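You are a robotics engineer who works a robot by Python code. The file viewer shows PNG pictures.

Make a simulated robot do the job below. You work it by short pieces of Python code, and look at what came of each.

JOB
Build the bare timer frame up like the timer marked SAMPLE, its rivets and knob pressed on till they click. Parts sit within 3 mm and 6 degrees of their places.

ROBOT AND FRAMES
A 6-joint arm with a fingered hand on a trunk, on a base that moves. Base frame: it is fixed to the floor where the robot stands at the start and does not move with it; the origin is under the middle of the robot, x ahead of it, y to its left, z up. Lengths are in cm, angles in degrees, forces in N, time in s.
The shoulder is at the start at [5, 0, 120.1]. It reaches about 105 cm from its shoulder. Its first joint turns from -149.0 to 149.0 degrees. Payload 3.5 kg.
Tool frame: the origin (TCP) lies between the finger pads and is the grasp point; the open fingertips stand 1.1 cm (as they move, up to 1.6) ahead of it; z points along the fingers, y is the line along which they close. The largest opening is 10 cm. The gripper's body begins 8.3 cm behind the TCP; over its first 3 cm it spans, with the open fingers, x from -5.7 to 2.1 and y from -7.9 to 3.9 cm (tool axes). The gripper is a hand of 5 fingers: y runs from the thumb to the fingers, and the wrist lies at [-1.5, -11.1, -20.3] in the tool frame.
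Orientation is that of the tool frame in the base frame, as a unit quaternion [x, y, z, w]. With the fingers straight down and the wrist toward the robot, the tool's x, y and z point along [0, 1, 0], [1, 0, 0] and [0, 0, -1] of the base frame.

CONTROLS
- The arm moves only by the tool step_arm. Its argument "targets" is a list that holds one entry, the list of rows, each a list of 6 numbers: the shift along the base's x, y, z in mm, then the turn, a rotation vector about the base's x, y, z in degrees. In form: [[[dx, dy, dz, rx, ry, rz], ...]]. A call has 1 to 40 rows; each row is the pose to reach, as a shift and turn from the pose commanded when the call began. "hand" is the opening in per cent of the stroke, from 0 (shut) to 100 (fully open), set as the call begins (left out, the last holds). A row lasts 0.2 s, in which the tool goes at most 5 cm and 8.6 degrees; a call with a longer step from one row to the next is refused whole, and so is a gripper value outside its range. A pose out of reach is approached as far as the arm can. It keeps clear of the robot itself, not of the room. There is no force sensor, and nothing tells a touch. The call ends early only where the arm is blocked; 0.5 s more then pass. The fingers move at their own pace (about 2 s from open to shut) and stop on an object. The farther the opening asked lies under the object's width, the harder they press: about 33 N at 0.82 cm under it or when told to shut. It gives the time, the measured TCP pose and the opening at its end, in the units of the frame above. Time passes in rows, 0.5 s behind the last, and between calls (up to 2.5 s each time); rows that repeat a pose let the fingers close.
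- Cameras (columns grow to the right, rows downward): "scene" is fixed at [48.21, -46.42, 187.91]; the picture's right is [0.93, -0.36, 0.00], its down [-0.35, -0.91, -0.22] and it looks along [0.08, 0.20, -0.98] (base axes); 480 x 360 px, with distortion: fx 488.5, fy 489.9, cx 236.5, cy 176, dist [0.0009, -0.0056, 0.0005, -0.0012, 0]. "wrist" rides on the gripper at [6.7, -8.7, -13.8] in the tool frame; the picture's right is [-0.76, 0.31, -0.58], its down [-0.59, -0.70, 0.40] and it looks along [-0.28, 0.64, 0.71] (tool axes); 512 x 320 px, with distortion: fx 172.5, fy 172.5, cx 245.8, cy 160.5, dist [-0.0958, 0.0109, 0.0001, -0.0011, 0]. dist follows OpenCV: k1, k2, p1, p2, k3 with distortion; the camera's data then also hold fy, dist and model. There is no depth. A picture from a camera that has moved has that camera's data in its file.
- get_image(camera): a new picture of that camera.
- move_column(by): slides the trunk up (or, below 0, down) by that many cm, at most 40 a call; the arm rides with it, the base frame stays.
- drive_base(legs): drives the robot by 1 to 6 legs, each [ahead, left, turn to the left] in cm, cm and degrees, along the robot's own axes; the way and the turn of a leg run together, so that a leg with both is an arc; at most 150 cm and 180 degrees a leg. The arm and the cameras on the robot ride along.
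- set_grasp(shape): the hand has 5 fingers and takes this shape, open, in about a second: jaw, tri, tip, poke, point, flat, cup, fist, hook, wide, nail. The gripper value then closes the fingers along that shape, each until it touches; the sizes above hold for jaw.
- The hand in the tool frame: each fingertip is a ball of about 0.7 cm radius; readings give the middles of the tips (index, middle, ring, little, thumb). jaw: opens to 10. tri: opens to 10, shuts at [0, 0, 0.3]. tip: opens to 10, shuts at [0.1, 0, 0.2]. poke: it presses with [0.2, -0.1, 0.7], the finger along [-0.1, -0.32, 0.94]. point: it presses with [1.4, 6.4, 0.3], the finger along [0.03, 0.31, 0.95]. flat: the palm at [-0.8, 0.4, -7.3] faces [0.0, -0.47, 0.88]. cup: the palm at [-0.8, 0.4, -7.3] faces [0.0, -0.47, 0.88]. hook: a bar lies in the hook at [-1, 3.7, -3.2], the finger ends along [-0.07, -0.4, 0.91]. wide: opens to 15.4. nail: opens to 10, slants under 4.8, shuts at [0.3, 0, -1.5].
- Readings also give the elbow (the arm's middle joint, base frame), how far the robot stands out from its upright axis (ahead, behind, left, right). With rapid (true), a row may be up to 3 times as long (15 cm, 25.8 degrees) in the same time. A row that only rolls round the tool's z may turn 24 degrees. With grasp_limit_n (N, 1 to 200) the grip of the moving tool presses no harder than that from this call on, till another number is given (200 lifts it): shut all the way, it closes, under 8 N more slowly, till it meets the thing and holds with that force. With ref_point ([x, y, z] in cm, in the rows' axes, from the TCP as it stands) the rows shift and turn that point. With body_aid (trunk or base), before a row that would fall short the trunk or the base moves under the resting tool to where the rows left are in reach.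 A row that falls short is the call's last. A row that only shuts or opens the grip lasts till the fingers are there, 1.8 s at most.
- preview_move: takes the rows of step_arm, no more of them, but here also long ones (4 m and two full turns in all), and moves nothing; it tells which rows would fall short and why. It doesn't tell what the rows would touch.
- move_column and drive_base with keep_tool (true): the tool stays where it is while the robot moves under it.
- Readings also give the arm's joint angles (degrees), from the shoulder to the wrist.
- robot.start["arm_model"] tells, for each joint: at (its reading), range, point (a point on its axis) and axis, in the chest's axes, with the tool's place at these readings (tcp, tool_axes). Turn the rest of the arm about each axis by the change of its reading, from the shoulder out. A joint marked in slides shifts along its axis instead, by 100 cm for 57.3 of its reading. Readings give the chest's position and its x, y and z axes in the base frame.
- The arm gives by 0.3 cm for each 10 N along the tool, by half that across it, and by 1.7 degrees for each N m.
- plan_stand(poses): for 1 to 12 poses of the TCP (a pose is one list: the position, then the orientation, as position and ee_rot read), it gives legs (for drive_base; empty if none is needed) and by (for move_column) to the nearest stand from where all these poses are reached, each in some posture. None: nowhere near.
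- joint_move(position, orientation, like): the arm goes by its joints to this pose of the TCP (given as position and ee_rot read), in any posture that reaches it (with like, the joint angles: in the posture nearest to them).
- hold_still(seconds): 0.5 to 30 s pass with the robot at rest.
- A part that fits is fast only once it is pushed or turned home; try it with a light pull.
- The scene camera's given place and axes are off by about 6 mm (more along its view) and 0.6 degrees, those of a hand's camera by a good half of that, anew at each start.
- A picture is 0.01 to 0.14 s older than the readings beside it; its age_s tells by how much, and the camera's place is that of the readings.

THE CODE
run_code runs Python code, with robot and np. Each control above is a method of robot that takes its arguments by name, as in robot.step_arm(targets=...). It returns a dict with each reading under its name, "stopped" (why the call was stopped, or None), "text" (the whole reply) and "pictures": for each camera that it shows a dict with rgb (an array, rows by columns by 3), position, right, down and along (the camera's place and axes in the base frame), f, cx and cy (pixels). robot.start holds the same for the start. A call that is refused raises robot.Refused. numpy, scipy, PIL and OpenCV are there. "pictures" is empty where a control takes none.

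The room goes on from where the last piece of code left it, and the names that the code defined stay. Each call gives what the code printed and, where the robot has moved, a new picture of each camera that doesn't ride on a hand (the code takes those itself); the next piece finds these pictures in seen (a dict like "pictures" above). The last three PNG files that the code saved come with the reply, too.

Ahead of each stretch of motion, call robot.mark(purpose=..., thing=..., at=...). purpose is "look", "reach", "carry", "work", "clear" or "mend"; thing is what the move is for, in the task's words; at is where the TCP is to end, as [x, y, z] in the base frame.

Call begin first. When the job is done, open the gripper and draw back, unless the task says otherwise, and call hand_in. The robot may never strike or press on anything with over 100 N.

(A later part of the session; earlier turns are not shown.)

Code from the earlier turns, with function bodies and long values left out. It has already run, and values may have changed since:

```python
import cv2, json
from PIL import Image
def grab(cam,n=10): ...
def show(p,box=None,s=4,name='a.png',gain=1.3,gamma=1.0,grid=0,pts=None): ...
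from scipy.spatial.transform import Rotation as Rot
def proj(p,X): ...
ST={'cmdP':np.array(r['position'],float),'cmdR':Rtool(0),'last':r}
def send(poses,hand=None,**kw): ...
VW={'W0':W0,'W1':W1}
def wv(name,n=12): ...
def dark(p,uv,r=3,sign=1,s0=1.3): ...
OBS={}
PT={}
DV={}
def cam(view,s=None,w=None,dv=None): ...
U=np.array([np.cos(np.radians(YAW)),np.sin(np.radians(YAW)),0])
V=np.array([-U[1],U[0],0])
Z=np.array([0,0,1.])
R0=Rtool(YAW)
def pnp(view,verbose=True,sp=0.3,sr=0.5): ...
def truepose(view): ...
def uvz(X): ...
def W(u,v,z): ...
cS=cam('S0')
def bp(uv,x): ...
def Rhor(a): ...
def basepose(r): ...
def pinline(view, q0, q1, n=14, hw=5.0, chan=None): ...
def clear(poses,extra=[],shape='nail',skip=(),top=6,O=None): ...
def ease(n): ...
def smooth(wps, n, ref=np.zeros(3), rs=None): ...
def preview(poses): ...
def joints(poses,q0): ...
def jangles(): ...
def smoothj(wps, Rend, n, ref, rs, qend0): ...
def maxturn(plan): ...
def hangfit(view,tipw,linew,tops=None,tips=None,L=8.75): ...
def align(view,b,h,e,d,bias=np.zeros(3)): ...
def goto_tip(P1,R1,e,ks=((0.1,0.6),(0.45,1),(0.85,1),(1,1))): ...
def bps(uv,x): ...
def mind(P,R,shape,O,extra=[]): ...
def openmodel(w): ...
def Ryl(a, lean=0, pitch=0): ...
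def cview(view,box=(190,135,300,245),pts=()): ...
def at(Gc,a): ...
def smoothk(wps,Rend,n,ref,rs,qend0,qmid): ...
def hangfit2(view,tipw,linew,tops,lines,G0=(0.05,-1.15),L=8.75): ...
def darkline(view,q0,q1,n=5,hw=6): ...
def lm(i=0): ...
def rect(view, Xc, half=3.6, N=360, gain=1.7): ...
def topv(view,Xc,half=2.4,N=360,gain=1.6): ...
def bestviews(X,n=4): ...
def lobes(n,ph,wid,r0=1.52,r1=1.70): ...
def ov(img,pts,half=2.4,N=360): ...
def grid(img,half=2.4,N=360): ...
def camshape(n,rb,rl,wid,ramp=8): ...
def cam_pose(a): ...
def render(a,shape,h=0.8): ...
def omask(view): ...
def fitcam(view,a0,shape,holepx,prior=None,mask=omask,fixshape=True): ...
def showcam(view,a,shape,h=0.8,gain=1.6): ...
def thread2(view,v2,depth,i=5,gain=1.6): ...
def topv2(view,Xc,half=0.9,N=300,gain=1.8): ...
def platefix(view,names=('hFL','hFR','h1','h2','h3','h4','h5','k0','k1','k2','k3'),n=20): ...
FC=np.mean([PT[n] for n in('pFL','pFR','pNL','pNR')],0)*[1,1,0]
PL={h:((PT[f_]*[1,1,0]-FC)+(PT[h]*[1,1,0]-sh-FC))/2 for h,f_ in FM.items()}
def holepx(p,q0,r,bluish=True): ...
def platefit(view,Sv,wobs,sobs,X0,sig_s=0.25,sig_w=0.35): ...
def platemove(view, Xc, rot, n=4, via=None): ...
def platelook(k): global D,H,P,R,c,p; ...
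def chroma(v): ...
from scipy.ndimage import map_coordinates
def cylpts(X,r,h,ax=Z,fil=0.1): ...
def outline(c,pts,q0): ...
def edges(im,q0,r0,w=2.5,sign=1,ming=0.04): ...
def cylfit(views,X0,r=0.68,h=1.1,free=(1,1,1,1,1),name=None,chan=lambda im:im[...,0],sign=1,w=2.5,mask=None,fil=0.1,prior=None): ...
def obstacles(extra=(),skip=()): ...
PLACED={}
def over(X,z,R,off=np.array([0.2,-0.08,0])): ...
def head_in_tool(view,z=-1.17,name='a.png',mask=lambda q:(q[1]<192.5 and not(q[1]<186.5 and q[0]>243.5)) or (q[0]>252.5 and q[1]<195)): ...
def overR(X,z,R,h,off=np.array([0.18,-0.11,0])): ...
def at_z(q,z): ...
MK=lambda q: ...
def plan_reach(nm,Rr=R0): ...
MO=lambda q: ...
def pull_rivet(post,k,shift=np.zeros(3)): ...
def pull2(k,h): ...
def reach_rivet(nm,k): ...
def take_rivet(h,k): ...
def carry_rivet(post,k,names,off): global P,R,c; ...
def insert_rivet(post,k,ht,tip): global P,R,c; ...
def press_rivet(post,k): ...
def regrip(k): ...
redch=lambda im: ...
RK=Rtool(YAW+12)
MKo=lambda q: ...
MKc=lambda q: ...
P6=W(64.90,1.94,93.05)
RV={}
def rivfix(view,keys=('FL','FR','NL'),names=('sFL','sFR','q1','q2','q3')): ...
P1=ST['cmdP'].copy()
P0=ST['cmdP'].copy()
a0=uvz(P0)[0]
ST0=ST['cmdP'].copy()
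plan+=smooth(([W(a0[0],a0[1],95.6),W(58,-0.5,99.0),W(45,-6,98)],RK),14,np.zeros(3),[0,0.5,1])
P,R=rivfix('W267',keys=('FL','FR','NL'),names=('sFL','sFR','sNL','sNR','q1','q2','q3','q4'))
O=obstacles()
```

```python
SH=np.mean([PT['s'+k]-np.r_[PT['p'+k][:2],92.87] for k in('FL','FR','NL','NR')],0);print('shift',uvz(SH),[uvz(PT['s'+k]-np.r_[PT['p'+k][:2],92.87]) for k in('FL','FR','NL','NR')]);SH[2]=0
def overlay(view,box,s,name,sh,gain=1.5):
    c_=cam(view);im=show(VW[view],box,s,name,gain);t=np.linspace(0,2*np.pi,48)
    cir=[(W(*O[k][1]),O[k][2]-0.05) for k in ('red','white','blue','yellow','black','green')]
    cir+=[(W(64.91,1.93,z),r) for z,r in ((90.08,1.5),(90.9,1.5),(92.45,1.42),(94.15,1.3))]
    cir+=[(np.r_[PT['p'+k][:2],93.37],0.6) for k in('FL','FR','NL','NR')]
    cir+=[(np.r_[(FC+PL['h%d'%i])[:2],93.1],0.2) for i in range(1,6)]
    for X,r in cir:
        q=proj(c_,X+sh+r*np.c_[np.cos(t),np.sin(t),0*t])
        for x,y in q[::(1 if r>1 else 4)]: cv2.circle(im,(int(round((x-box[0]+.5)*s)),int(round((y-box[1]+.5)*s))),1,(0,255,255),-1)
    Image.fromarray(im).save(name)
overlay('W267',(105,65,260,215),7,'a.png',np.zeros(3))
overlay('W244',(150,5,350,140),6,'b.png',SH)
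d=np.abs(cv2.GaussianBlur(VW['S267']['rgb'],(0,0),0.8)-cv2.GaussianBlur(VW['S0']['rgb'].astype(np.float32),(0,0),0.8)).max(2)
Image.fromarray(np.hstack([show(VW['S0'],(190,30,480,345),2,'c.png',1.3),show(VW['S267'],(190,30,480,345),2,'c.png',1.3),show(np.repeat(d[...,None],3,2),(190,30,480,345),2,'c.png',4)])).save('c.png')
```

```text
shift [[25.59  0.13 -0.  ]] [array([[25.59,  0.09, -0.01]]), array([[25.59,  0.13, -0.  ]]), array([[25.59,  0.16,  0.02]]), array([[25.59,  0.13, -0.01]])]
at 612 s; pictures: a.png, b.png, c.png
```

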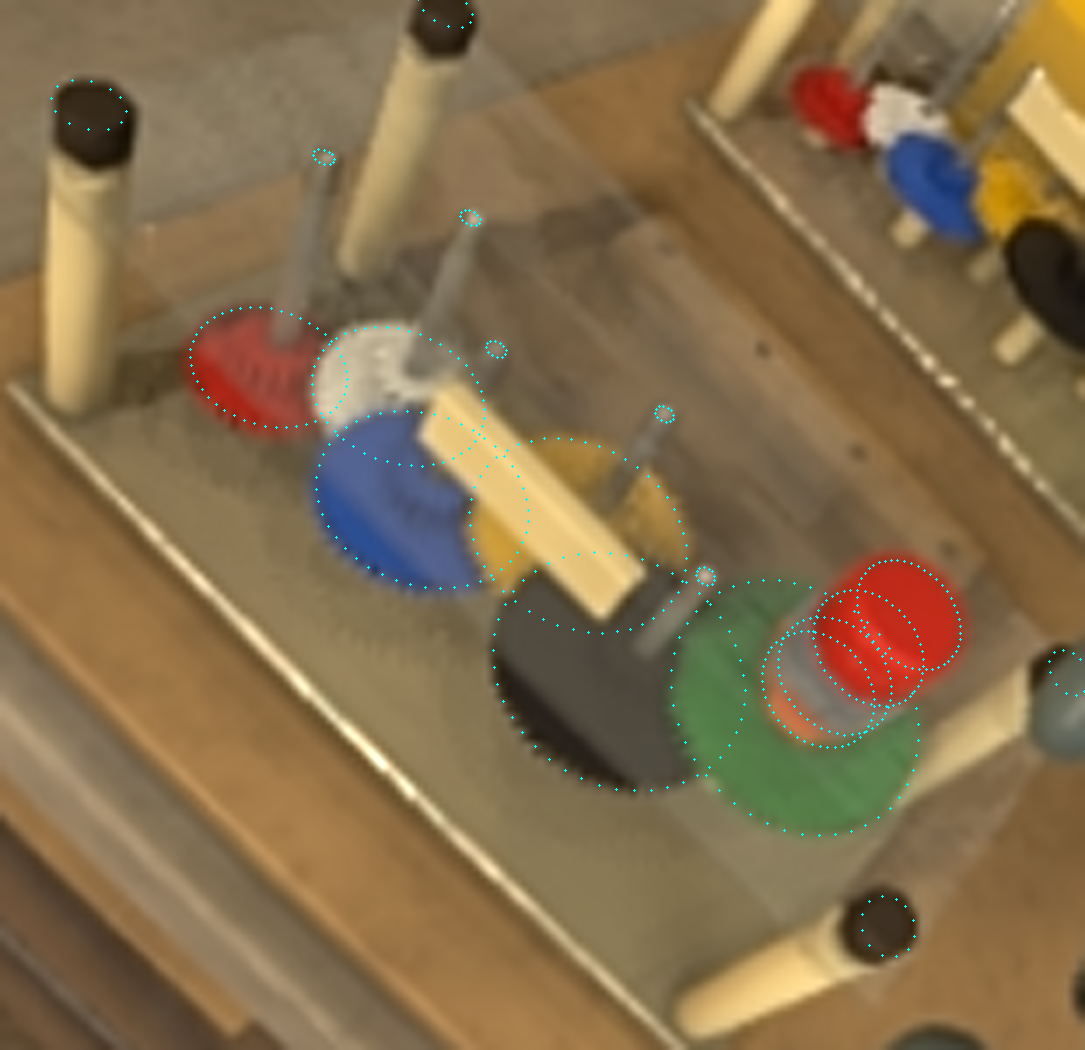

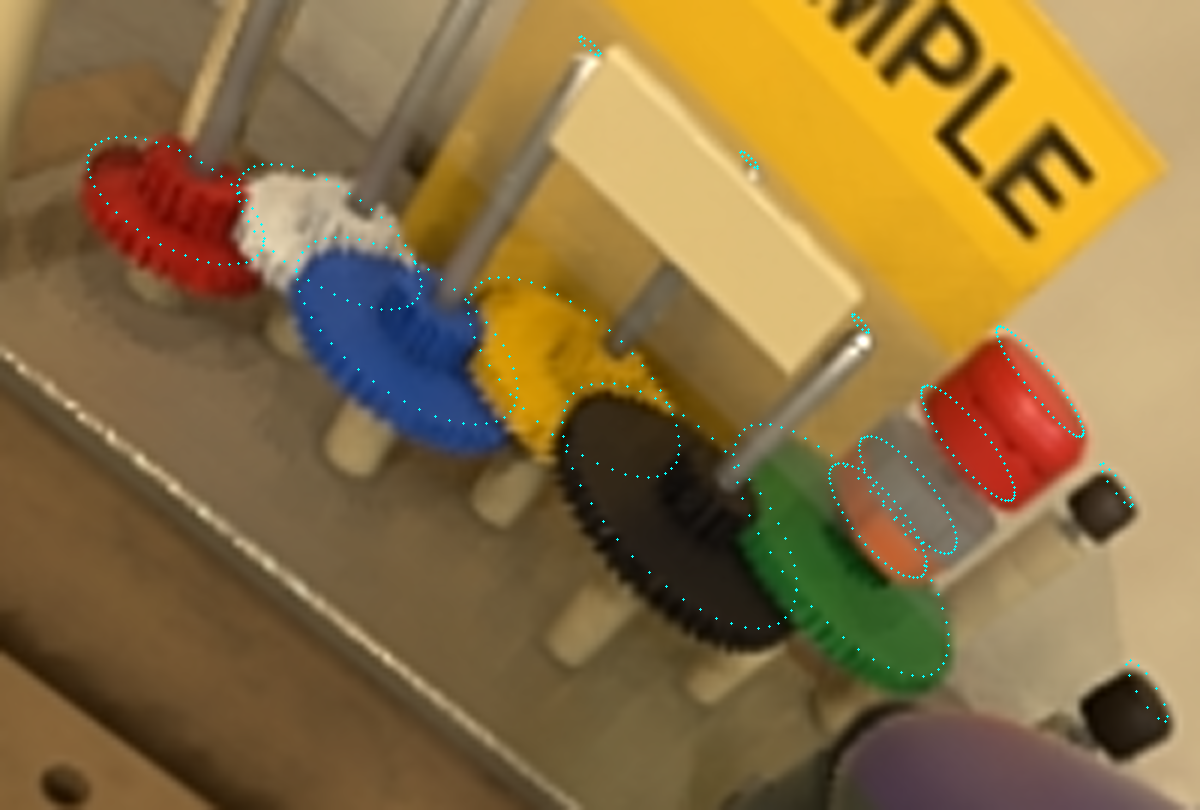

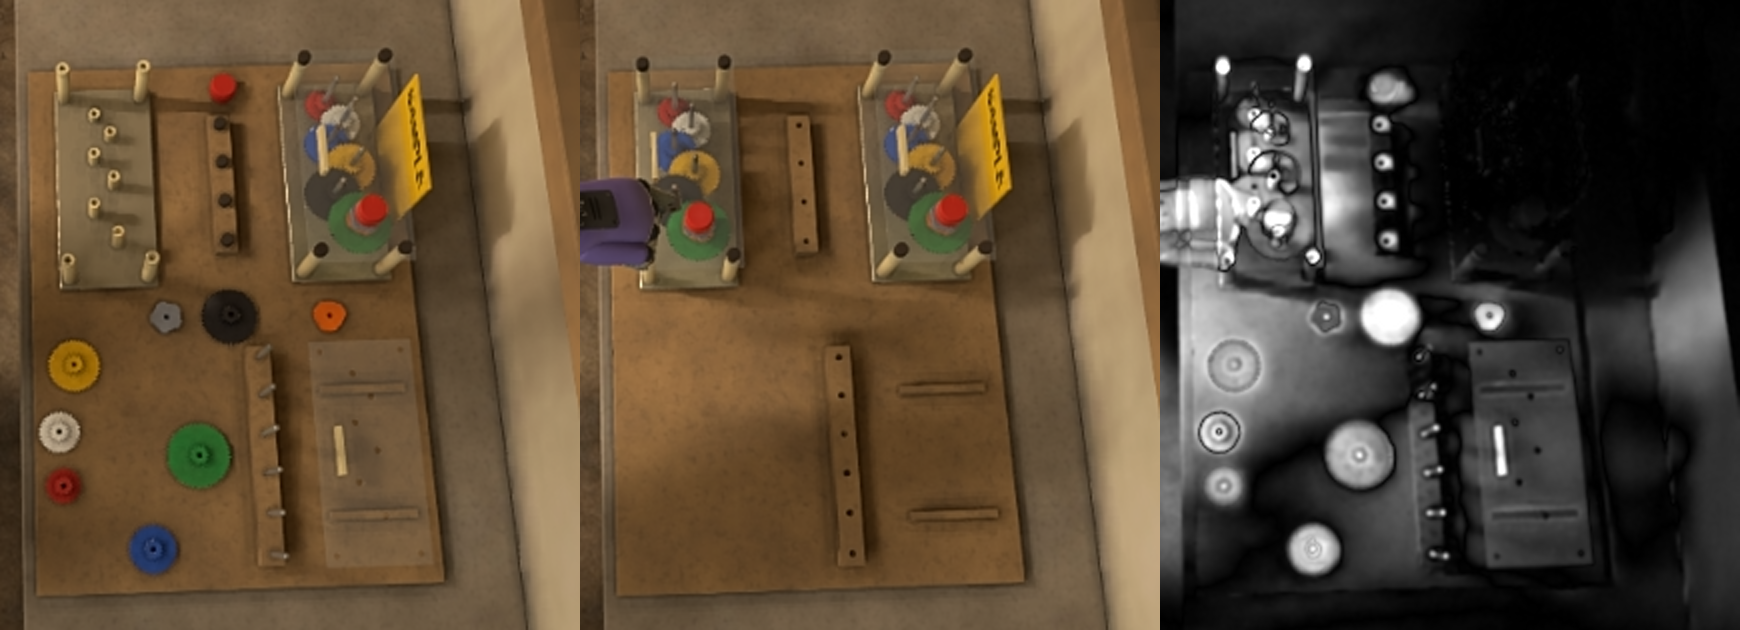

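```python
ST['cmdP']=np.array([53.28,-20.06,99.03])-np.array([0.2,-0.08,-0.08])
plan=smooth(([np.array([52.8,-25,102.5]),np.array([51.5,-34,105.0])],RK),9,np.zeros(3),[0.5,1])
P0_,R0_=ST['cmdP'],ST['cmdR']
rows=[[float(v) for v in np.r_[(np.array(P_)-P0_)*10,np.degrees(Rot.from_matrix(R_@R0_.T).as_rotvec())]] for P_,R_ in plan]
t=robot.preview_move(targets=[rows])['text'];print(t[:300]);print(joints(plan,jangles())[[0,4,-1]])
if t.startswith('every row'):
    robot.mark(purpose='clear',thing='timer',at=[float(x) for x in plan[-1][0]])
    send(plan,100)
    VW['S268']=grab('scene',40);wv('W268',40)
    show(VW['S268'],(200,45,410,185),5,'a.png',gain=1.4)
    show(VW['W268'],None,2,'b.png',gain=1.3)
```

```text
max step 2.79 max turn 0.0
every row is in reach
fingertips at the last pose, as now bent (base frame): [[54.8, -34.3, 106.2], [50.4, -34.8, 108.0], [49.8, -36.1, 108.9], [49.7, -37.1, 109.7], [48.8, -33.5, 106.1]]
[[  1.  90.   0.  -5. -53.   8.]
 [ 10.  95.   0.   2. -58.  -3.]
 [ 18.  96.   1.   7. -60. -12.]]
t 614.5 pos [ 51.83 -33.9  104.7 ] err [ 0.33  0.1  -0.3 ] rot [0.09 0.08 0.12] w 10.01 stopped None
at 615 s; pictures: scene, a.png, b.png
```

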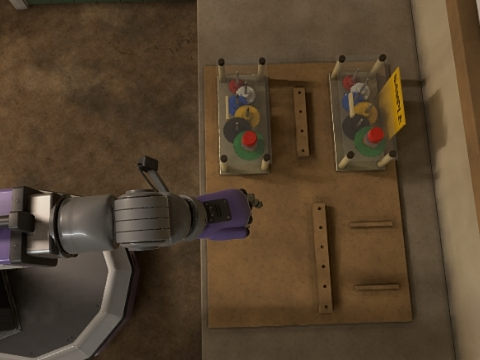

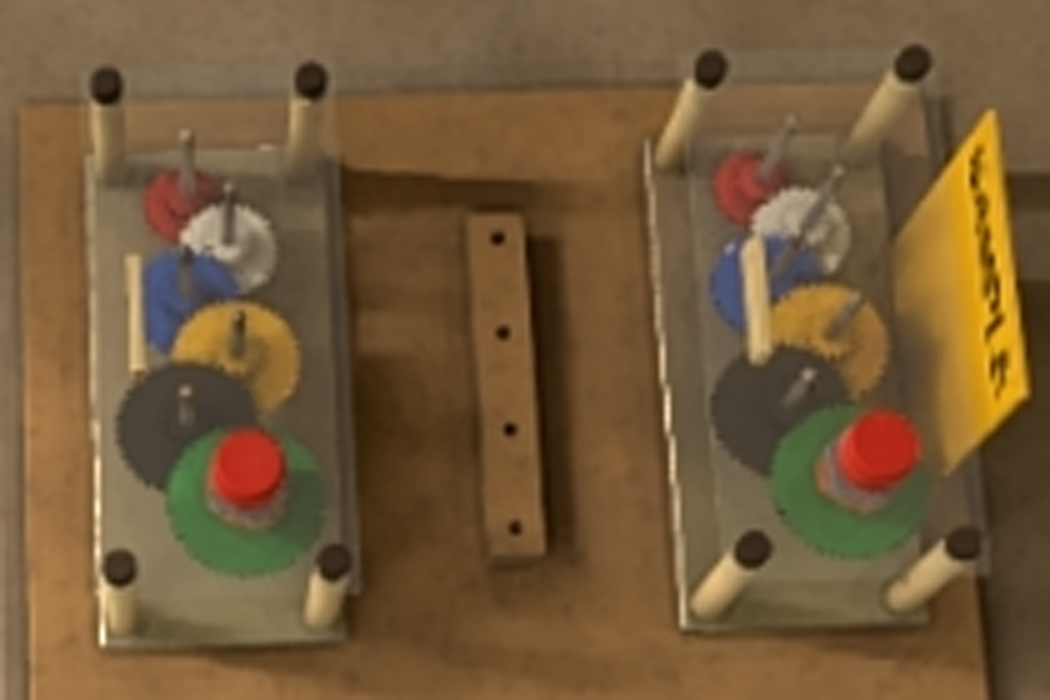

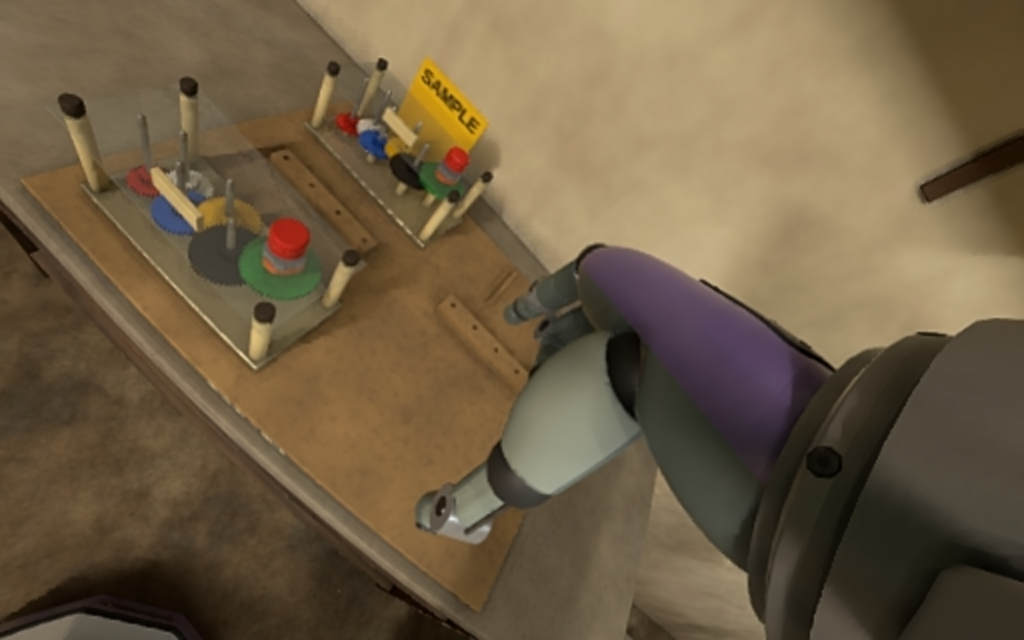

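```python
for k in ('sFL','sFR','sNL','sNR'):
    c_=cam('W268');a=cylfit(['W268'],PT[k],0.67,1.0,free=(1,1,0,0,0),w=2);OBS[('W268',k)]=(proj(c_,a[:3])[0],0.3)
for k in ('q1','q2','q3','q4'):
    c_=cam('W268');q=proj(c_,PT[k])[0];OBS[('W268',k)]=(dark(VW['W268'],q,2,s0=0.9),0.5)
pnp('W268',sp=0.15,sr=0.15)
for k in ('FL','FR','NL','NR'):
    a=cylfit([(cS,VW['S268']),'W268'],np.r_[PT['p'+k][:2],92.87],0.67,1.0,free=(1,1,1,0,0),w=1.6)
    b=cylfit([(cS,VW['S268']),'W268'],PT['s'+k],0.67,1.0,free=(1,1,1,0,0),w=1.6)
    print(k,'build - sample',uvz(a[:3]+SH-b[:3]))
a=cylfit([(cS,VW['S268']),'W268'],np.r_[P6[:2],93.3],1.49,1.75,free=(1,1,1,0,0),chan=redch,fil=0.15,w=2)
b=cylfit([(cS,VW['S268']),'W268'],np.r_[P6[:2],93.3]+SH,1.49,1.75,free=(1,1,1,0,0),chan=redch,fil=0.15,w=2)
print('knob build - sample',uvz(a[:3]+SH-b[:3]))
overlay('W268',(25,35,195,190),6.5,'a.png',np.zeros(3));overlay('W268',(145,20,255,130),9,'b.png',SH)
```

```text
cyl [[84.96 19.   92.86]] [ 86.42 -10.45  92.86] r 0.67 h 1.0 mad 0.2 48
cyl [[93.5  19.02 92.87]] [ 94.49 -13.28  92.87] r 0.67 h 1.0 mad 0.11 48
cyl [[85.06 -1.85 92.89]] [ 79.57 -30.14  92.89] r 0.67 h 1.0 mad 0.2 39
cyl [[93.64 -1.8  92.86]] [ 87.67 -32.96  92.86] r 0.67 h 1.0 mad 0.2 48
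W268 dv [-0.03  0.01  0.06  0.04 -0.05  0.03] sd [0.09 0.08 0.1  0.12 0.13 0.11] rms 0.1
{'sFL': (-0.0, -0.2), 'sFR': (0.0, -0.1), 'sNL': (0.0, 0.0), 'sNR': (-0.0, 0.1), 'q1': (0.1, 0.1), 'q2': (0.1, 0.2), 'q3': (0.1, 0.2), 'q4': (0.0, -0.1)}
cyl [[59.61 19.04 92.89]] [62.55 -1.95 92.89] r 0.67 h 1.0 mad 0.11 96
cyl [[85.07 19.16 92.85]] [ 86.59 -10.34  92.85] r 0.67 h 1.0 mad 0.11 96
FL build - sample [[0.13 0.01 0.04]]
cyl [[68.19 19.03 92.93]] [70.63 -4.82 92.93] r 0.67 h 1.0 mad 0.1 96
cyl [[93.65 19.18 92.87]] [ 94.68 -13.18  92.87] r 0.67 h 1.0 mad 0.1 96
FR build - sample [[ 0.13 -0.02  0.06]]
cyl [[59.62 -1.95 93.06]] [ 55.55 -21.74  93.06] r 0.67 h 1.0 mad 0.1 96
cyl [[85.11 -1.84 92.92]] [ 79.61 -30.14  92.92] r 0.67 h 1.0 mad 0.1 89
NL build - sample [[0.1  0.01 0.14]]
cyl [[68.24 -1.9  92.95]] [ 63.69 -24.57  92.95] r 0.67 h 1.0 mad 0.11 96
cyl [[93.66 -1.8  92.9 ]] [ 87.69 -32.96  92.9 ] r 0.67 h 1.0 mad 0.2 96
NR build - sample [[0.17 0.03 0.05]]
cyl [[64.89  1.94 93.4 ]] [ 61.81 -19.84  93.4 ] r 1.49 h 1.75 mad 0.2 94
cyl [[90.38  2.05 93.26]] [ 85.88 -28.24  93.26] r 1.49 h 1.75 mad 0.2 96
knob build - sample [[0.1  0.02 0.14]]
at 615 s; pictures: a.png, b.png
```

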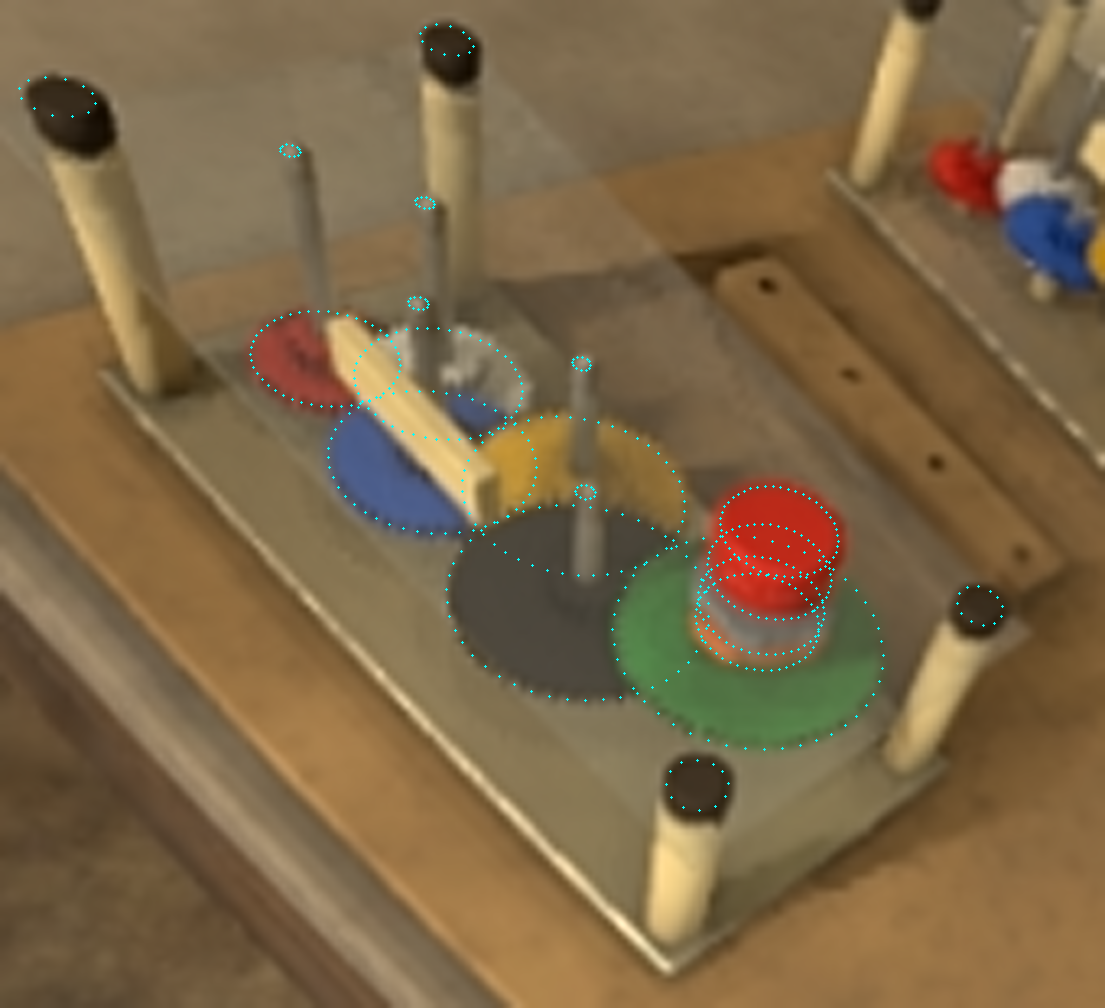

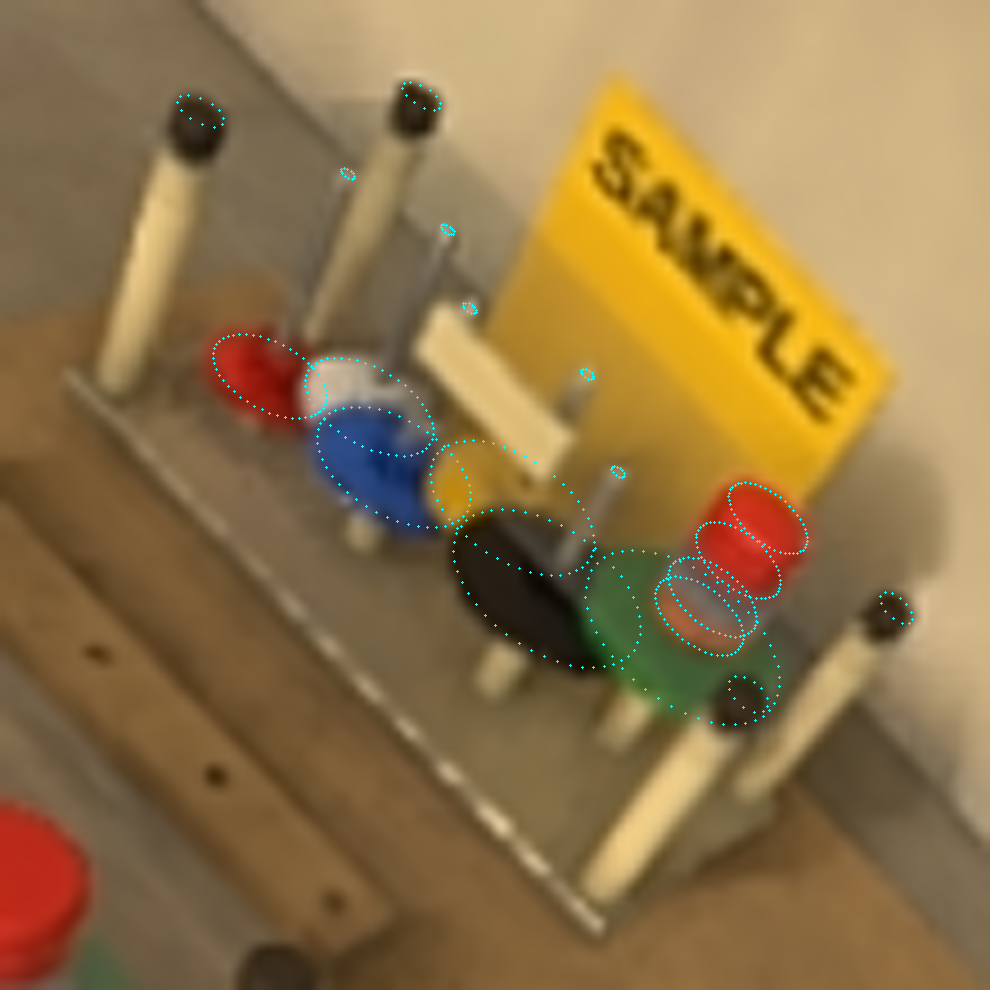

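```python
import io,contextlib
def quiet(f,*a,**k):
    with contextlib.redirect_stdout(io.StringIO()): return f(*a,**k)
def refix(view,keys):
    for k in [k for k in OBS if k[0]==view]: OBS.pop(k)
    DV.pop(view,None)
    for it in range(2):
        for k,X in keys.items():
            c_=cam(view);q=proj(c_,X)[0]
            if not(14<q[0]<498 and 9<q[1]<306): continue
            a=quiet(cylfit,[view],X,0.67,1.0,free=(1,1,0,0,0),w=3 if it==0 else 1.6);PT['y'+k]=X;OBS[(view,'y'+k)]=(proj(c_,a[:3])[0],0.2)
        quiet(pnp,view,sp=0.15,sr=0.1)
    return truepose(view)
K={'FL':RV['FL'],'FR':RV['FR'],'sFL':PT['sFL'],'sNL':PT['sNL'],'sNR':PT['sNR']}
XN=RV['NL'].copy()
for v,m in [('W238',MK),('W239',lambda q:not(q[1]>196 and q[0]>234)),('W240',lambda q:q[0]<241),('W241',MO),('W242',MK),('W243',lambda q:q[0]<243 and q[1]<194)]:
    P,R=refix(v,K);a=quiet(cylfit,[v],XN,0.67,1.0,free=(1,1,1,0,0),prior=np.array([0.02,0.02,1]),mask=m)
    print(v,'tcp z',P[2].round(2),'head',uvz(a[:3]))
# low-angle views of the near rivets
for v in ('W267','W268'):
    for k in ('NL','NR','FL','FR'):
        if v=='W267' and k=='NR': continue
        X=np.r_[PT['p'+k][:2],92.87]+0.11*U
        a=quiet(cylfit,[v],X,0.67,1.0,free=(1,1,1,0,0),prior=np.array([0.02,0.02,1]),w=1.6);print(v,k,uvz(a[:3]))
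T=[]
for k in ('NL','NR'):
    q=proj(cam('W268'),np.r_[PT['p'+k][:2],92.4])[0];T.append(show(VW['W268'],(q[0]-14,q[1]-14,int(q[0]-14)+28,int(q[1]-14)+28),18,'a.png',1.6))
Image.fromarray(np.hstack(T)).save('a.png')
```

```text
W238 tcp z 91.78 head [[59.66 -1.97 93.02]]
W239 tcp z 93.18 head [[59.66 -1.96 93.05]]
W240 tcp z 92.19 head [[59.67 -1.94 92.88]]
W241 tcp z 91.74 head [[59.69 -1.93 92.86]]
W242 tcp z 91.68 head [[59.67 -1.94 92.87]]
W243 tcp z 92.21 head [[59.68 -1.94 92.99]]
W267 NL [[59.68 -1.94 92.88]]
W267 FL [[59.64 19.07 92.84]]
W267 FR [[68.2  19.08 92.87]]
W268 NL [[59.65 -1.95 92.97]]
W268 NR [[68.24 -1.89 92.95]]
W268 FL [[59.64 19.1  92.82]]
W268 FR [[68.22 19.08 92.88]]
at 615 s; pictures: a.png
```

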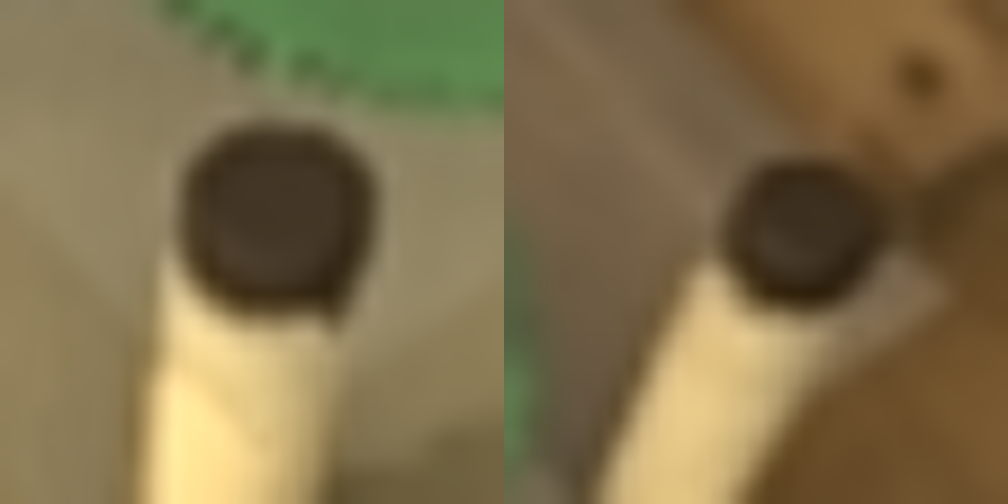

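```python
K2={'FL':RV['FL'],'FR':RV['FR'],'sFL':PT['sFL'],'sFR':PT['sFR']}
def refix2(view,keys):
    refix(view,keys);c_=cam(view)
    for k in ('q1','q2','q3'):
        q=proj(c_,PT[k])[0];q2=dark(VW[view],q,2,s0=0.9)
        if np.linalg.norm(q2-q)<1.5: OBS[(view,k)]=(q2,0.4)
    quiet(pnp,view,sp=0.15,sr=0.1)
for v in ('W258','W259','W262','W264','W267'): refix2(v,K2)
for vs in (['W258','W259','W262','W264'],):
    for v in vs:
        a=quiet(cylfit,[(cS,VW['S268']),v],XN,0.67,1.0,free=(1,1,1,0,0),w=1.6);print('NL',v,uvz(a[:3]))
a=quiet(cylfit,[(cS,VW['S268']),'W267'],XN,0.67,1.0,free=(1,1,1,0,0),w=1.6);print('NL W267',uvz(a[:3]))
# same partial-outline fit in the other pull pictures, to see its bias
for v0,v1 in (('W222','W223'),('W232','W233'),('W242','W243'),('W252','W253')):
    o=[]
    for v in (v0,v1):
        im=VW[v]['rgb'][...,0];rows=[]
        for y in (190,191,192,193):
            s=im[y,228:242];thr=(s.min()+s[:3].mean())/2;k=np.argmax(s<thr);rows.append(228+k-(thr-s[k])/(s[k-1]-s[k]))
        o.append(np.min(rows))
    print(v0,v1,'left edge of head',np.round(o,2),'tcp z',VW[v0]['tcp'][0][2],VW[v1]['tcp'][0][2])
Image.fromarray(np.vstack([np.hstack([show(VW[v],(222,176,258,208),9,'a.png',1.6,0.8,5) for v in r]) for r in (('W222','W232','W242','W252'),('W223','W233','W243','W253'))])).save('a.png')
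```

```text
NL W258 [[59.65 -1.89 93.03]]
NL W259 [[59.65 -1.89 93.04]]
NL W262 [[59.64 -1.88 92.99]]
NL W264 [[59.65 -1.88 92.98]]
NL W267 [[59.62 -1.92 93.07]]
W222 W223 left edge of head [237.59 234.4 ] tcp z 91.7 92.24
W232 W233 left edge of head [237.5  233.97] tcp z 91.7 92.21
W242 W243 left edge of head [237.7  235.67] tcp z 91.69 92.27
W252 W253 left edge of head [236.95 234.76] tcp z 91.9 92.49
at 615 s; pictures: a.png
```

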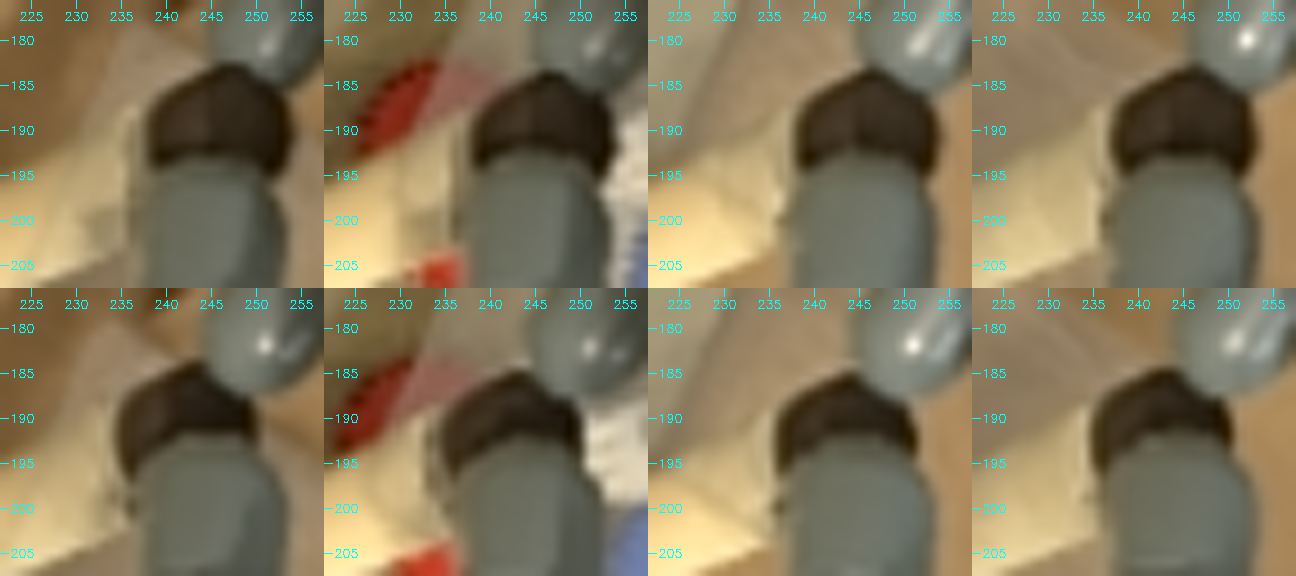

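```python
MP=lambda q:q[0]<243 and q[1]<194
MU=lambda q:not(q[1]>196 and q[0]>234)
def series(name,X,K,views):
    for v,m in views:
        P,R=refix(v,K);n=len([k for k in OBS if k[0]==v])
        a=quiet(cylfit,[v],X,0.67,1.0,free=(1,1,1,0,0),prior=np.array([0.01,0.01,1]),mask=m)
        a2=quiet(cylfit,[v],X,0.67,1.0,free=(1,1,1,0,0),prior=np.array([0.01,0.01,1]),mask=MP)
        print(name,v,n,'tcp',uvz(P),'head',uvz(a[:3]),'left part only',a2[2].round(2))
XNL=W(59.66,-1.92,92.9)
series('NL',XNL,K,[('W239',MU),('W240',MP),('W241',MO),('W242',MK),('W243',MP)])
K3={'FR':RV['FR'],'NL':RV['NL'],'sFL':PT['sFL'],'sNL':PT['sNL'],'sNR':PT['sNR']}
series('NR',W(68.24,-1.88,92.9),K3,[('W249',MU),('W250',MP),('W251',MO),('W252',MK),('W253',MP)])
K4={'FR':RV['FR'],'sFL':PT['sFL'],'sFR':PT['sFR']}
series('FL',RV['FL'],K4,[('W229',MU),('W230',MP),('W231',MO),('W232',MK),('W233',MP)])
```

```text
NL W239 4 tcp [[59.75 -2.5  93.18]] head [[59.64 -1.94 93.08]] left part only 93.09
NL W240 4 tcp [[59.52 -2.32 92.19]] head [[59.66 -1.92 92.93]] left part only 92.93
NL W241 4 tcp [[59.64 -2.34 91.74]] head [[59.66 -1.92 92.89]] left part only 92.92
NL W242 4 tcp [[59.71 -2.23 91.68]] head [[59.66 -1.92 92.91]] left part only 92.96
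NL W243 4 tcp [[59.7  -2.17 92.21]] head [[59.66 -1.92 93.03]] left part only 93.03
NR W249 5 tcp [[68.2  -2.28 93.16]] head [[68.24 -1.88 92.95]] left part only 92.96
NR W250 5 tcp [[68.12 -2.17 92.17]] head [[68.24 -1.88 92.94]] left part only 92.94
NR W251 4 tcp [[68.27 -2.23 91.71]] head [[68.24 -1.88 92.92]] left part only 92.94
NR W252 4 tcp [[68.32 -2.24 91.72]] head [[68.24 -1.87 92.91]] left part only 92.93
NR W253 4 tcp [[68.26 -2.21 92.22]] head [[68.24 -1.88 92.97]] left part only 92.97
FL W229 3 tcp [[59.62 18.55 93.03]] head [[59.58 19.02 93.06]] left part only 93.1
FL W230 3 tcp [[59.56 18.58 92.27]] head [[59.62 19.04 92.88]] left part only 92.88
FL W231 3 tcp [[59.83 18.55 91.74]] head [[59.62 19.03 92.88]] left part only 92.9
FL W232 3 tcp [[59.62 18.76 91.68]] head [[59.62 19.03 92.86]] left part only 92.89
FL W233 3 tcp [[59.55 18.76 92.25]] head [[59.62 19.04 92.54]] left part only 92.54
at 615 s; pictures: none, as the robot has not moved
```

```python
T=[]
for v,k in [('W239','NL'),('W241','NL'),('W243','NL'),('W247','NL'),('W252','NL'),('W259','NL'),('W264','NL'),('W267','NL'),('W268','NL'),('W251','NR'),('W268','NR'),('W267','FL')]:
    c_=cam(v);X=np.r_[PT['p'+k][:2],91.8]+0.11*U;q=proj(c_,X)[0];up=proj(c_,X+Z)[0]-q;ang=np.arctan2(up[1],up[0])+np.pi/2
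    sc=11;Rm=np.array([[np.cos(ang),np.sin(ang)],[-np.sin(ang),np.cos(ang)]])*sc;M=np.c_[Rm,np.array([150,200])-Rm@q]
    t=np.clip(cv2.warpAffine((np.clip(VW[v]['rgb']*1.35/255,0,1)*255).astype(np.float32),M,(300,400),flags=cv2.INTER_CUBIC),0,255).astype(np.uint8).copy();cv2.putText(t,v+' '+k,(3,14),0,0.5,(0,255,255),1);T.append(t)
Image.fromarray(np.vstack([np.hstack(T[i*4:i*4+4]) for i in range(3)])).save('a.png')
```

```text
at 615 s; pictures: a.png
```

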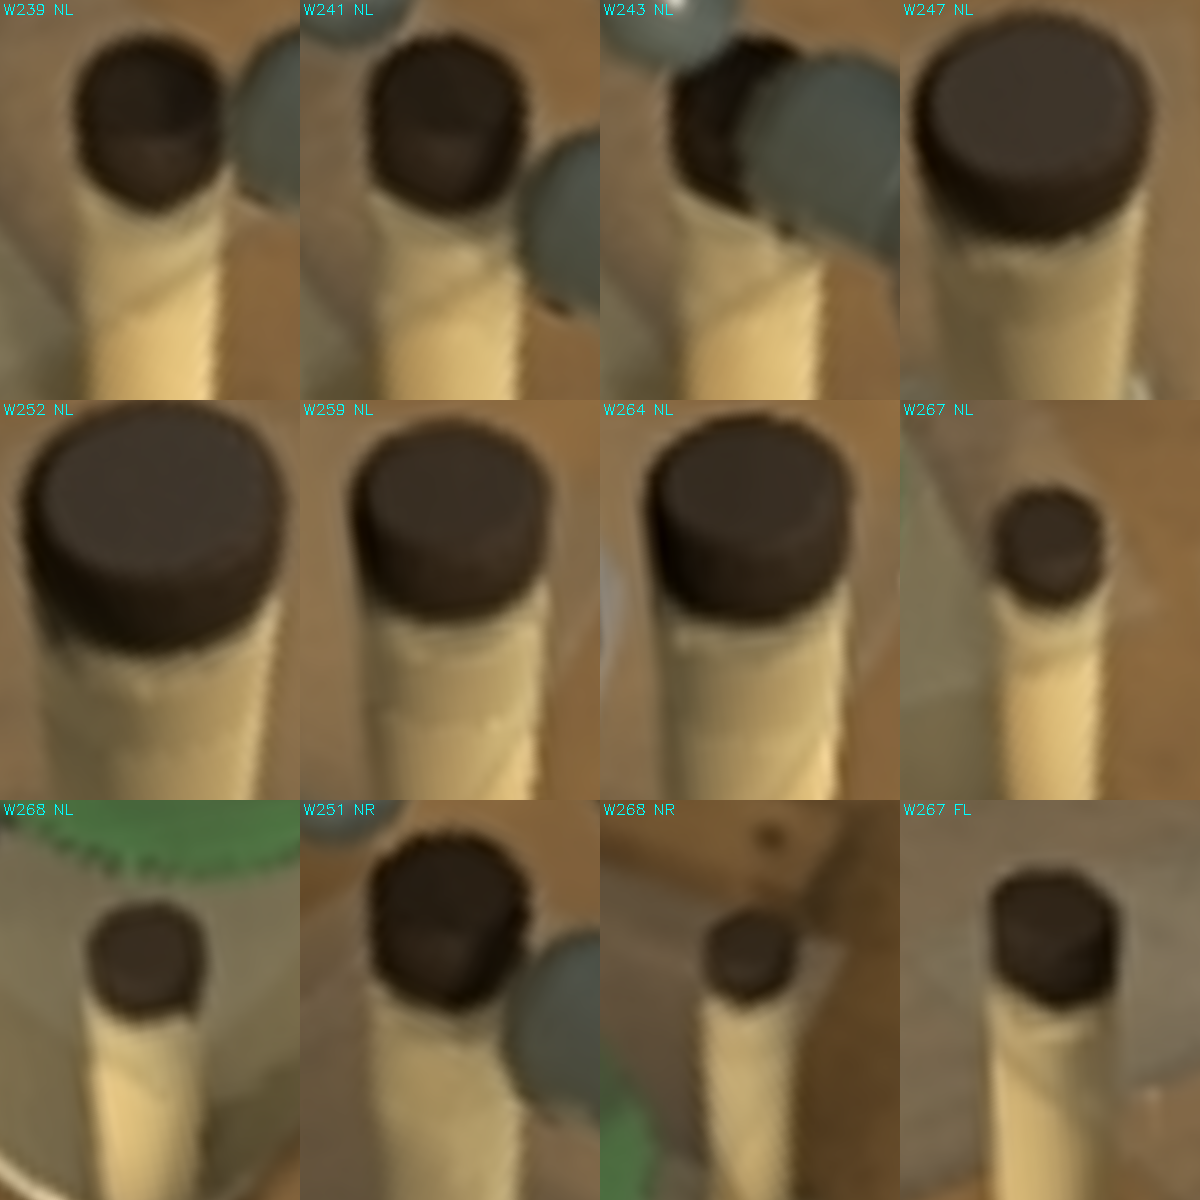

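```python
def gap(v,Xh):
    c_=cam(v);a=quiet(cylfit,[v],Xh,0.67,1.0,free=(1,1,0,0,0),w=2.5,mask=(MO if v in('W241','W251','W231','W221') else MU if v in('W239','W229','W249') else None));X=a[:3]
    d=c_['position']-X;az=np.arctan2(d[1],d[0]);zs=np.arange(-2.2,0.2,0.02);im=VW[v]['rgb'][...,0].astype(float);pr=[]
    for da in np.radians(np.arange(-30,16,5) if v in('W241','W251','W231','W239','W221') else np.arange(-25,26,5)):
        q=proj(c_,X+0.68*np.array([np.cos(az+da),np.sin(az+da),0])+np.outer(zs,Z));pr.append(map_coordinates(im,[q[:,1],q[:,0]],order=3))
    return zs,np.mean(pr,0),np.degrees(np.arcsin(d[2]/np.linalg.norm(d)))
rows=[('W239','NL'),('W241','NL'),('W247','NL'),('W252','NL'),('W259','NL'),('W264','NL'),('W266','NL'),('W251','NR'),('W231','FL'),('W221','FR'),('W258','FL'),('W264','FL'),('W247','FR'),('W227','FR'),('W183','sNL'),('W211','sFL')]
img=np.full((len(rows)*70,900,3),255,np.uint8)
for i,(v,k) in enumerate(rows):
    Xh=PT[k].copy() if k[0]=='s' else np.r_[PT['p'+k][:2],92.9]+0.11*U
    zs,pr,el=gap(v,Xh);y=(i*70+66-(pr-pr.min())/(np.ptp(pr))*62).astype(int);x=((zs+2.2)/2.4*880+10).astype(int)
    cv2.polylines(img,[np.c_[x,y].astype(np.int32)],False,(200,0,0) if k=='NL' else (0,0,200),1);cv2.putText(img,f'{v} {k} {el:.0f}',(740,i*70+30),0,0.5,(0,0,0),1)
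for z in np.arange(-2.2,0.2,0.2): x=int((z+2.2)/2.4*880+10);img[::3,x]=150;cv2.putText(img,f'{z:.1f}',(x,12),0,0.4,(0,0,0),1)
Image.fromarray(img).save('a.png')
```

```text
at 615 s; pictures: a.png
```

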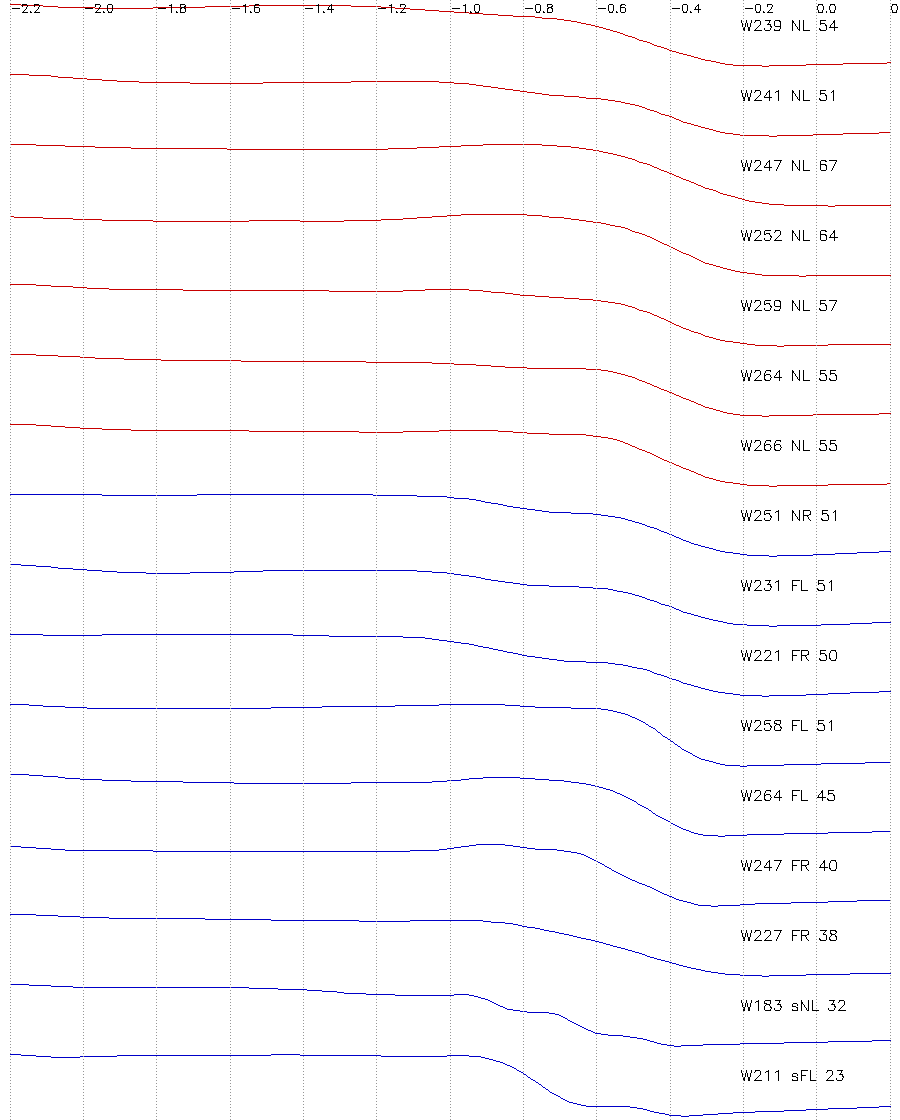

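```python
Pg=np.array([55.28,-21.92,92.95])
robot.mark(purpose='mend',thing='rivet',at=[55.28,-21.92,91.4])
plan=smooth(([np.array([54.2,-25.0,99.5]),Pg+Z*2.0,Pg],R0),13,np.zeros(3),[0.7,1,1])
clear(plan,shape='n10',top=4);clear(plan[:7],shape='nail',top=2);preview(plan)
send(plan,0,grasp_limit_n=200);print(ST['last']['fingertips'])
wv('W269',40)
series('NL',XNL,K,[('W239',MU),('W240',MP),('W241',MO),('W269',lambda q:q[0]<240 and q[1]<197)])
show(VW['W269'],(215,168,270,218),14,'a.png',1.8,0.8,5)
```

```text
max step 2.22 max turn 1.7
[('xNL', (0.46, 12, (0.4, 1.1, -1.5))), ('top', (1.31, 12, (0.2, -1.4, -1.5))), ('pNL', (1.81, 12, (0.2, -1.4, -1.5))), ('xkn', (3.35, 12, (0.6, 3.4, -3.6)))]
[('xNL', (6.92, 6, (0.2, -1.0, -1.5))), ('top', (7.72, 6, (0.2, -1.0, -1.5)))]
every row is in reach
fingertips at the last pose, as now bent (base frame): [[60.8, -23.8, 92.8], [54.1, -22.4, 96.0], [53.1, -23.5, 96.9], [52.9, -24.5, 97.7], [50.1, -20.0, 92.5]]
t 617.6 pos [ 55.25 -21.85  92.83] err [-0.03  0.07 -0.12] rot [0.08 0.48 0.28] w 1.89 stopped None
[[0.38, 1.4, -1.56], [-0.87, -1.18, -3.21], [-2.29, -1.71, -4.18], [-3.25, -1.62, -4.85], [0.32, -1.91, -1.53]]
NL W239 4 tcp [[59.75 -2.5  93.18]] head [[59.64 -1.94 93.08]] left part only 93.09
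NL W240 4 tcp [[59.52 -2.32 92.19]] head [[59.66 -1.92 92.93]] left part only 92.93
NL W241 4 tcp [[59.64 -2.34 91.74]] head [[59.66 -1.92 92.89]] left part only 92.92
NL W269 4 tcp [[59.48 -2.14 92.77]] head [[59.66 -1.92 92.98]] left part only 93.0
at 618 s; pictures: scene, a.png
```

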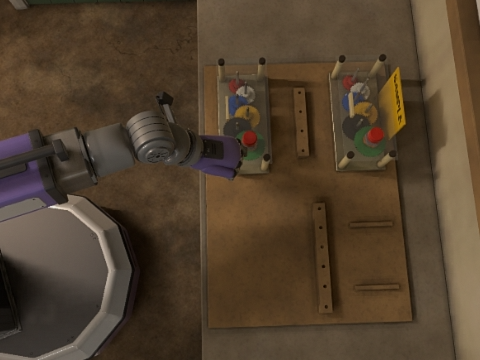

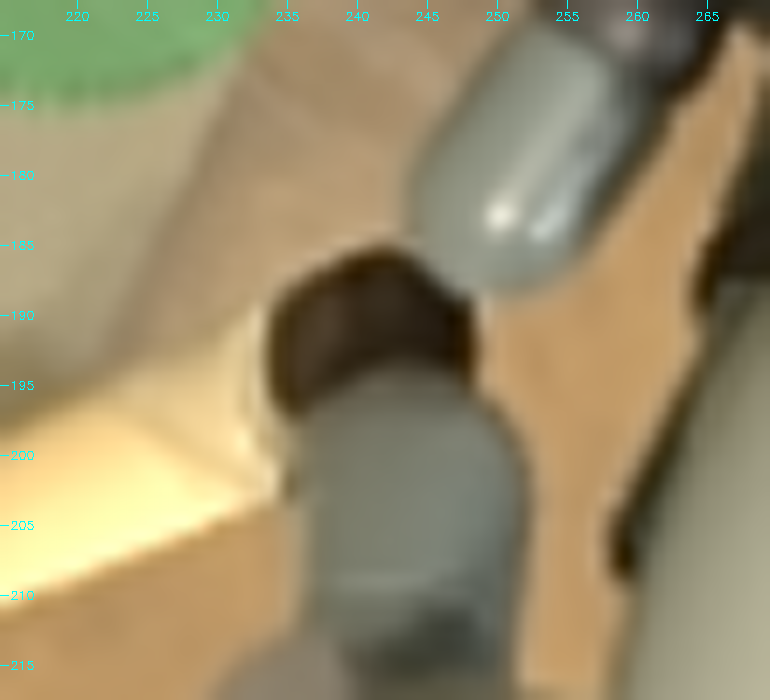

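```python
print(ST['last']['text'])
r=robot.get_image(camera='wrist');print(r.keys());print(r['text'][:600])
wv('W270',30)
series('NL',XNL,K,[('W270',lambda q:q[0]<240 and q[1]<197)])
Image.fromarray(np.hstack([show(VW[v],(215,165,275,225),9,'a.png',1.8,0.8,5) for v in('W269','W270')])).save('a.png')
```

```text
time_s: 617.6
position: [55.25, -21.85, 92.83]
ee_rot: [0.815, 0.579, -0.003, -0.003]
grip_width: 1.89
shape: nail
fingertips: [[0.38, 1.4, -1.56], [-0.87, -1.18, -3.21], [-2.29, -1.71, -4.18], [-3.25, -1.62, -4.85], [0.32, -1.91, -1.53]]
joint angles: [0.5, 82.3, 0.0, 1.8, -14.9, -48.1, 25.2]
elbow: [34.74, -19.52, 114.67]
joints allow a turn about the tool's z of: [120.0, -160.0]
trunk travel left (down, up): [-69.6, 1.4]
robot x, y, heading: [-11.45, -19.07, 0.1]
stands out: [72.4, 34.0, 32.0, 31.9]
chest position: [-11.15, -19.12, 120.08]
chest axes: [[1.0, -0.0018, -0.0007], [0.0018, 1.0, -0.0006], [0.0007, 0.0006, 1.0]]
dict_keys(['stopped', 'text', 'taken', 'pictures'])
taken
NL W270 4 tcp [[59.48 -2.14 92.77]] head [[59.66 -1.92 92.98]] left part only 93.0
at 618 s; pictures: a.png
```

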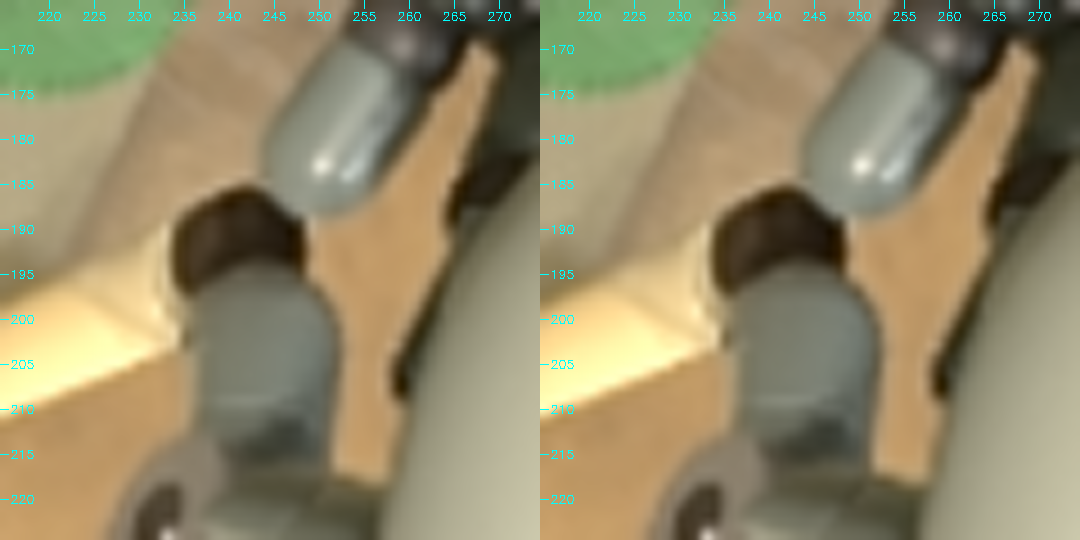

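```python
P0=ST['cmdP'].copy();P1=P0+U*0.08-V*0.08
send([(P0,R0),(np.r_[P1[:2],93.3],R0)],21);wv('W271',40)
series('NL',XNL,K,[('W271',MU)])
send([(ST['cmdP'],R0)]+[(np.r_[P1[:2],z],R0) for z in (92.85,92.45,92.1,91.8,91.5,91.3,91.3)],0);print(ST['last']['fingertips']);wv('W272',40)
series('NL',XNL,K,[('W272',MP)])
Image.fromarray(np.hstack([show(VW[v],(215,168,270,218),10,'a.png',1.8,0.8,5) for v in('W271','W272')])).save('a.png')
```

```text
t 619.3 pos [ 55.46 -21.9   93.16] err [ 0.13  0.12 -0.14] rot [-0.08  0.51  0.28] w 2.01 stopped None
NL W271 4 tcp [[59.65 -2.18 93.09]] head [[59.66 -1.93 92.99]] left part only 93.02
t 622.2 pos [ 55.44 -21.91  92.19] err [0.11 0.11 0.89] rot [ 0.04 -0.25 -0.29] w 0.02 stopped None
[[0.52, 0.23, -1.95], [-0.76, -1.59, -4.74], [-2.32, -1.98, -5.41], [-3.21, -1.65, -6.18], [0.31, -0.58, -1.82]]
NL W272 4 tcp [[59.48 -2.13 92.14]] head [[59.67 -1.91 92.92]] left part only 92.92
at 622 s; pictures: scene, a.png
```

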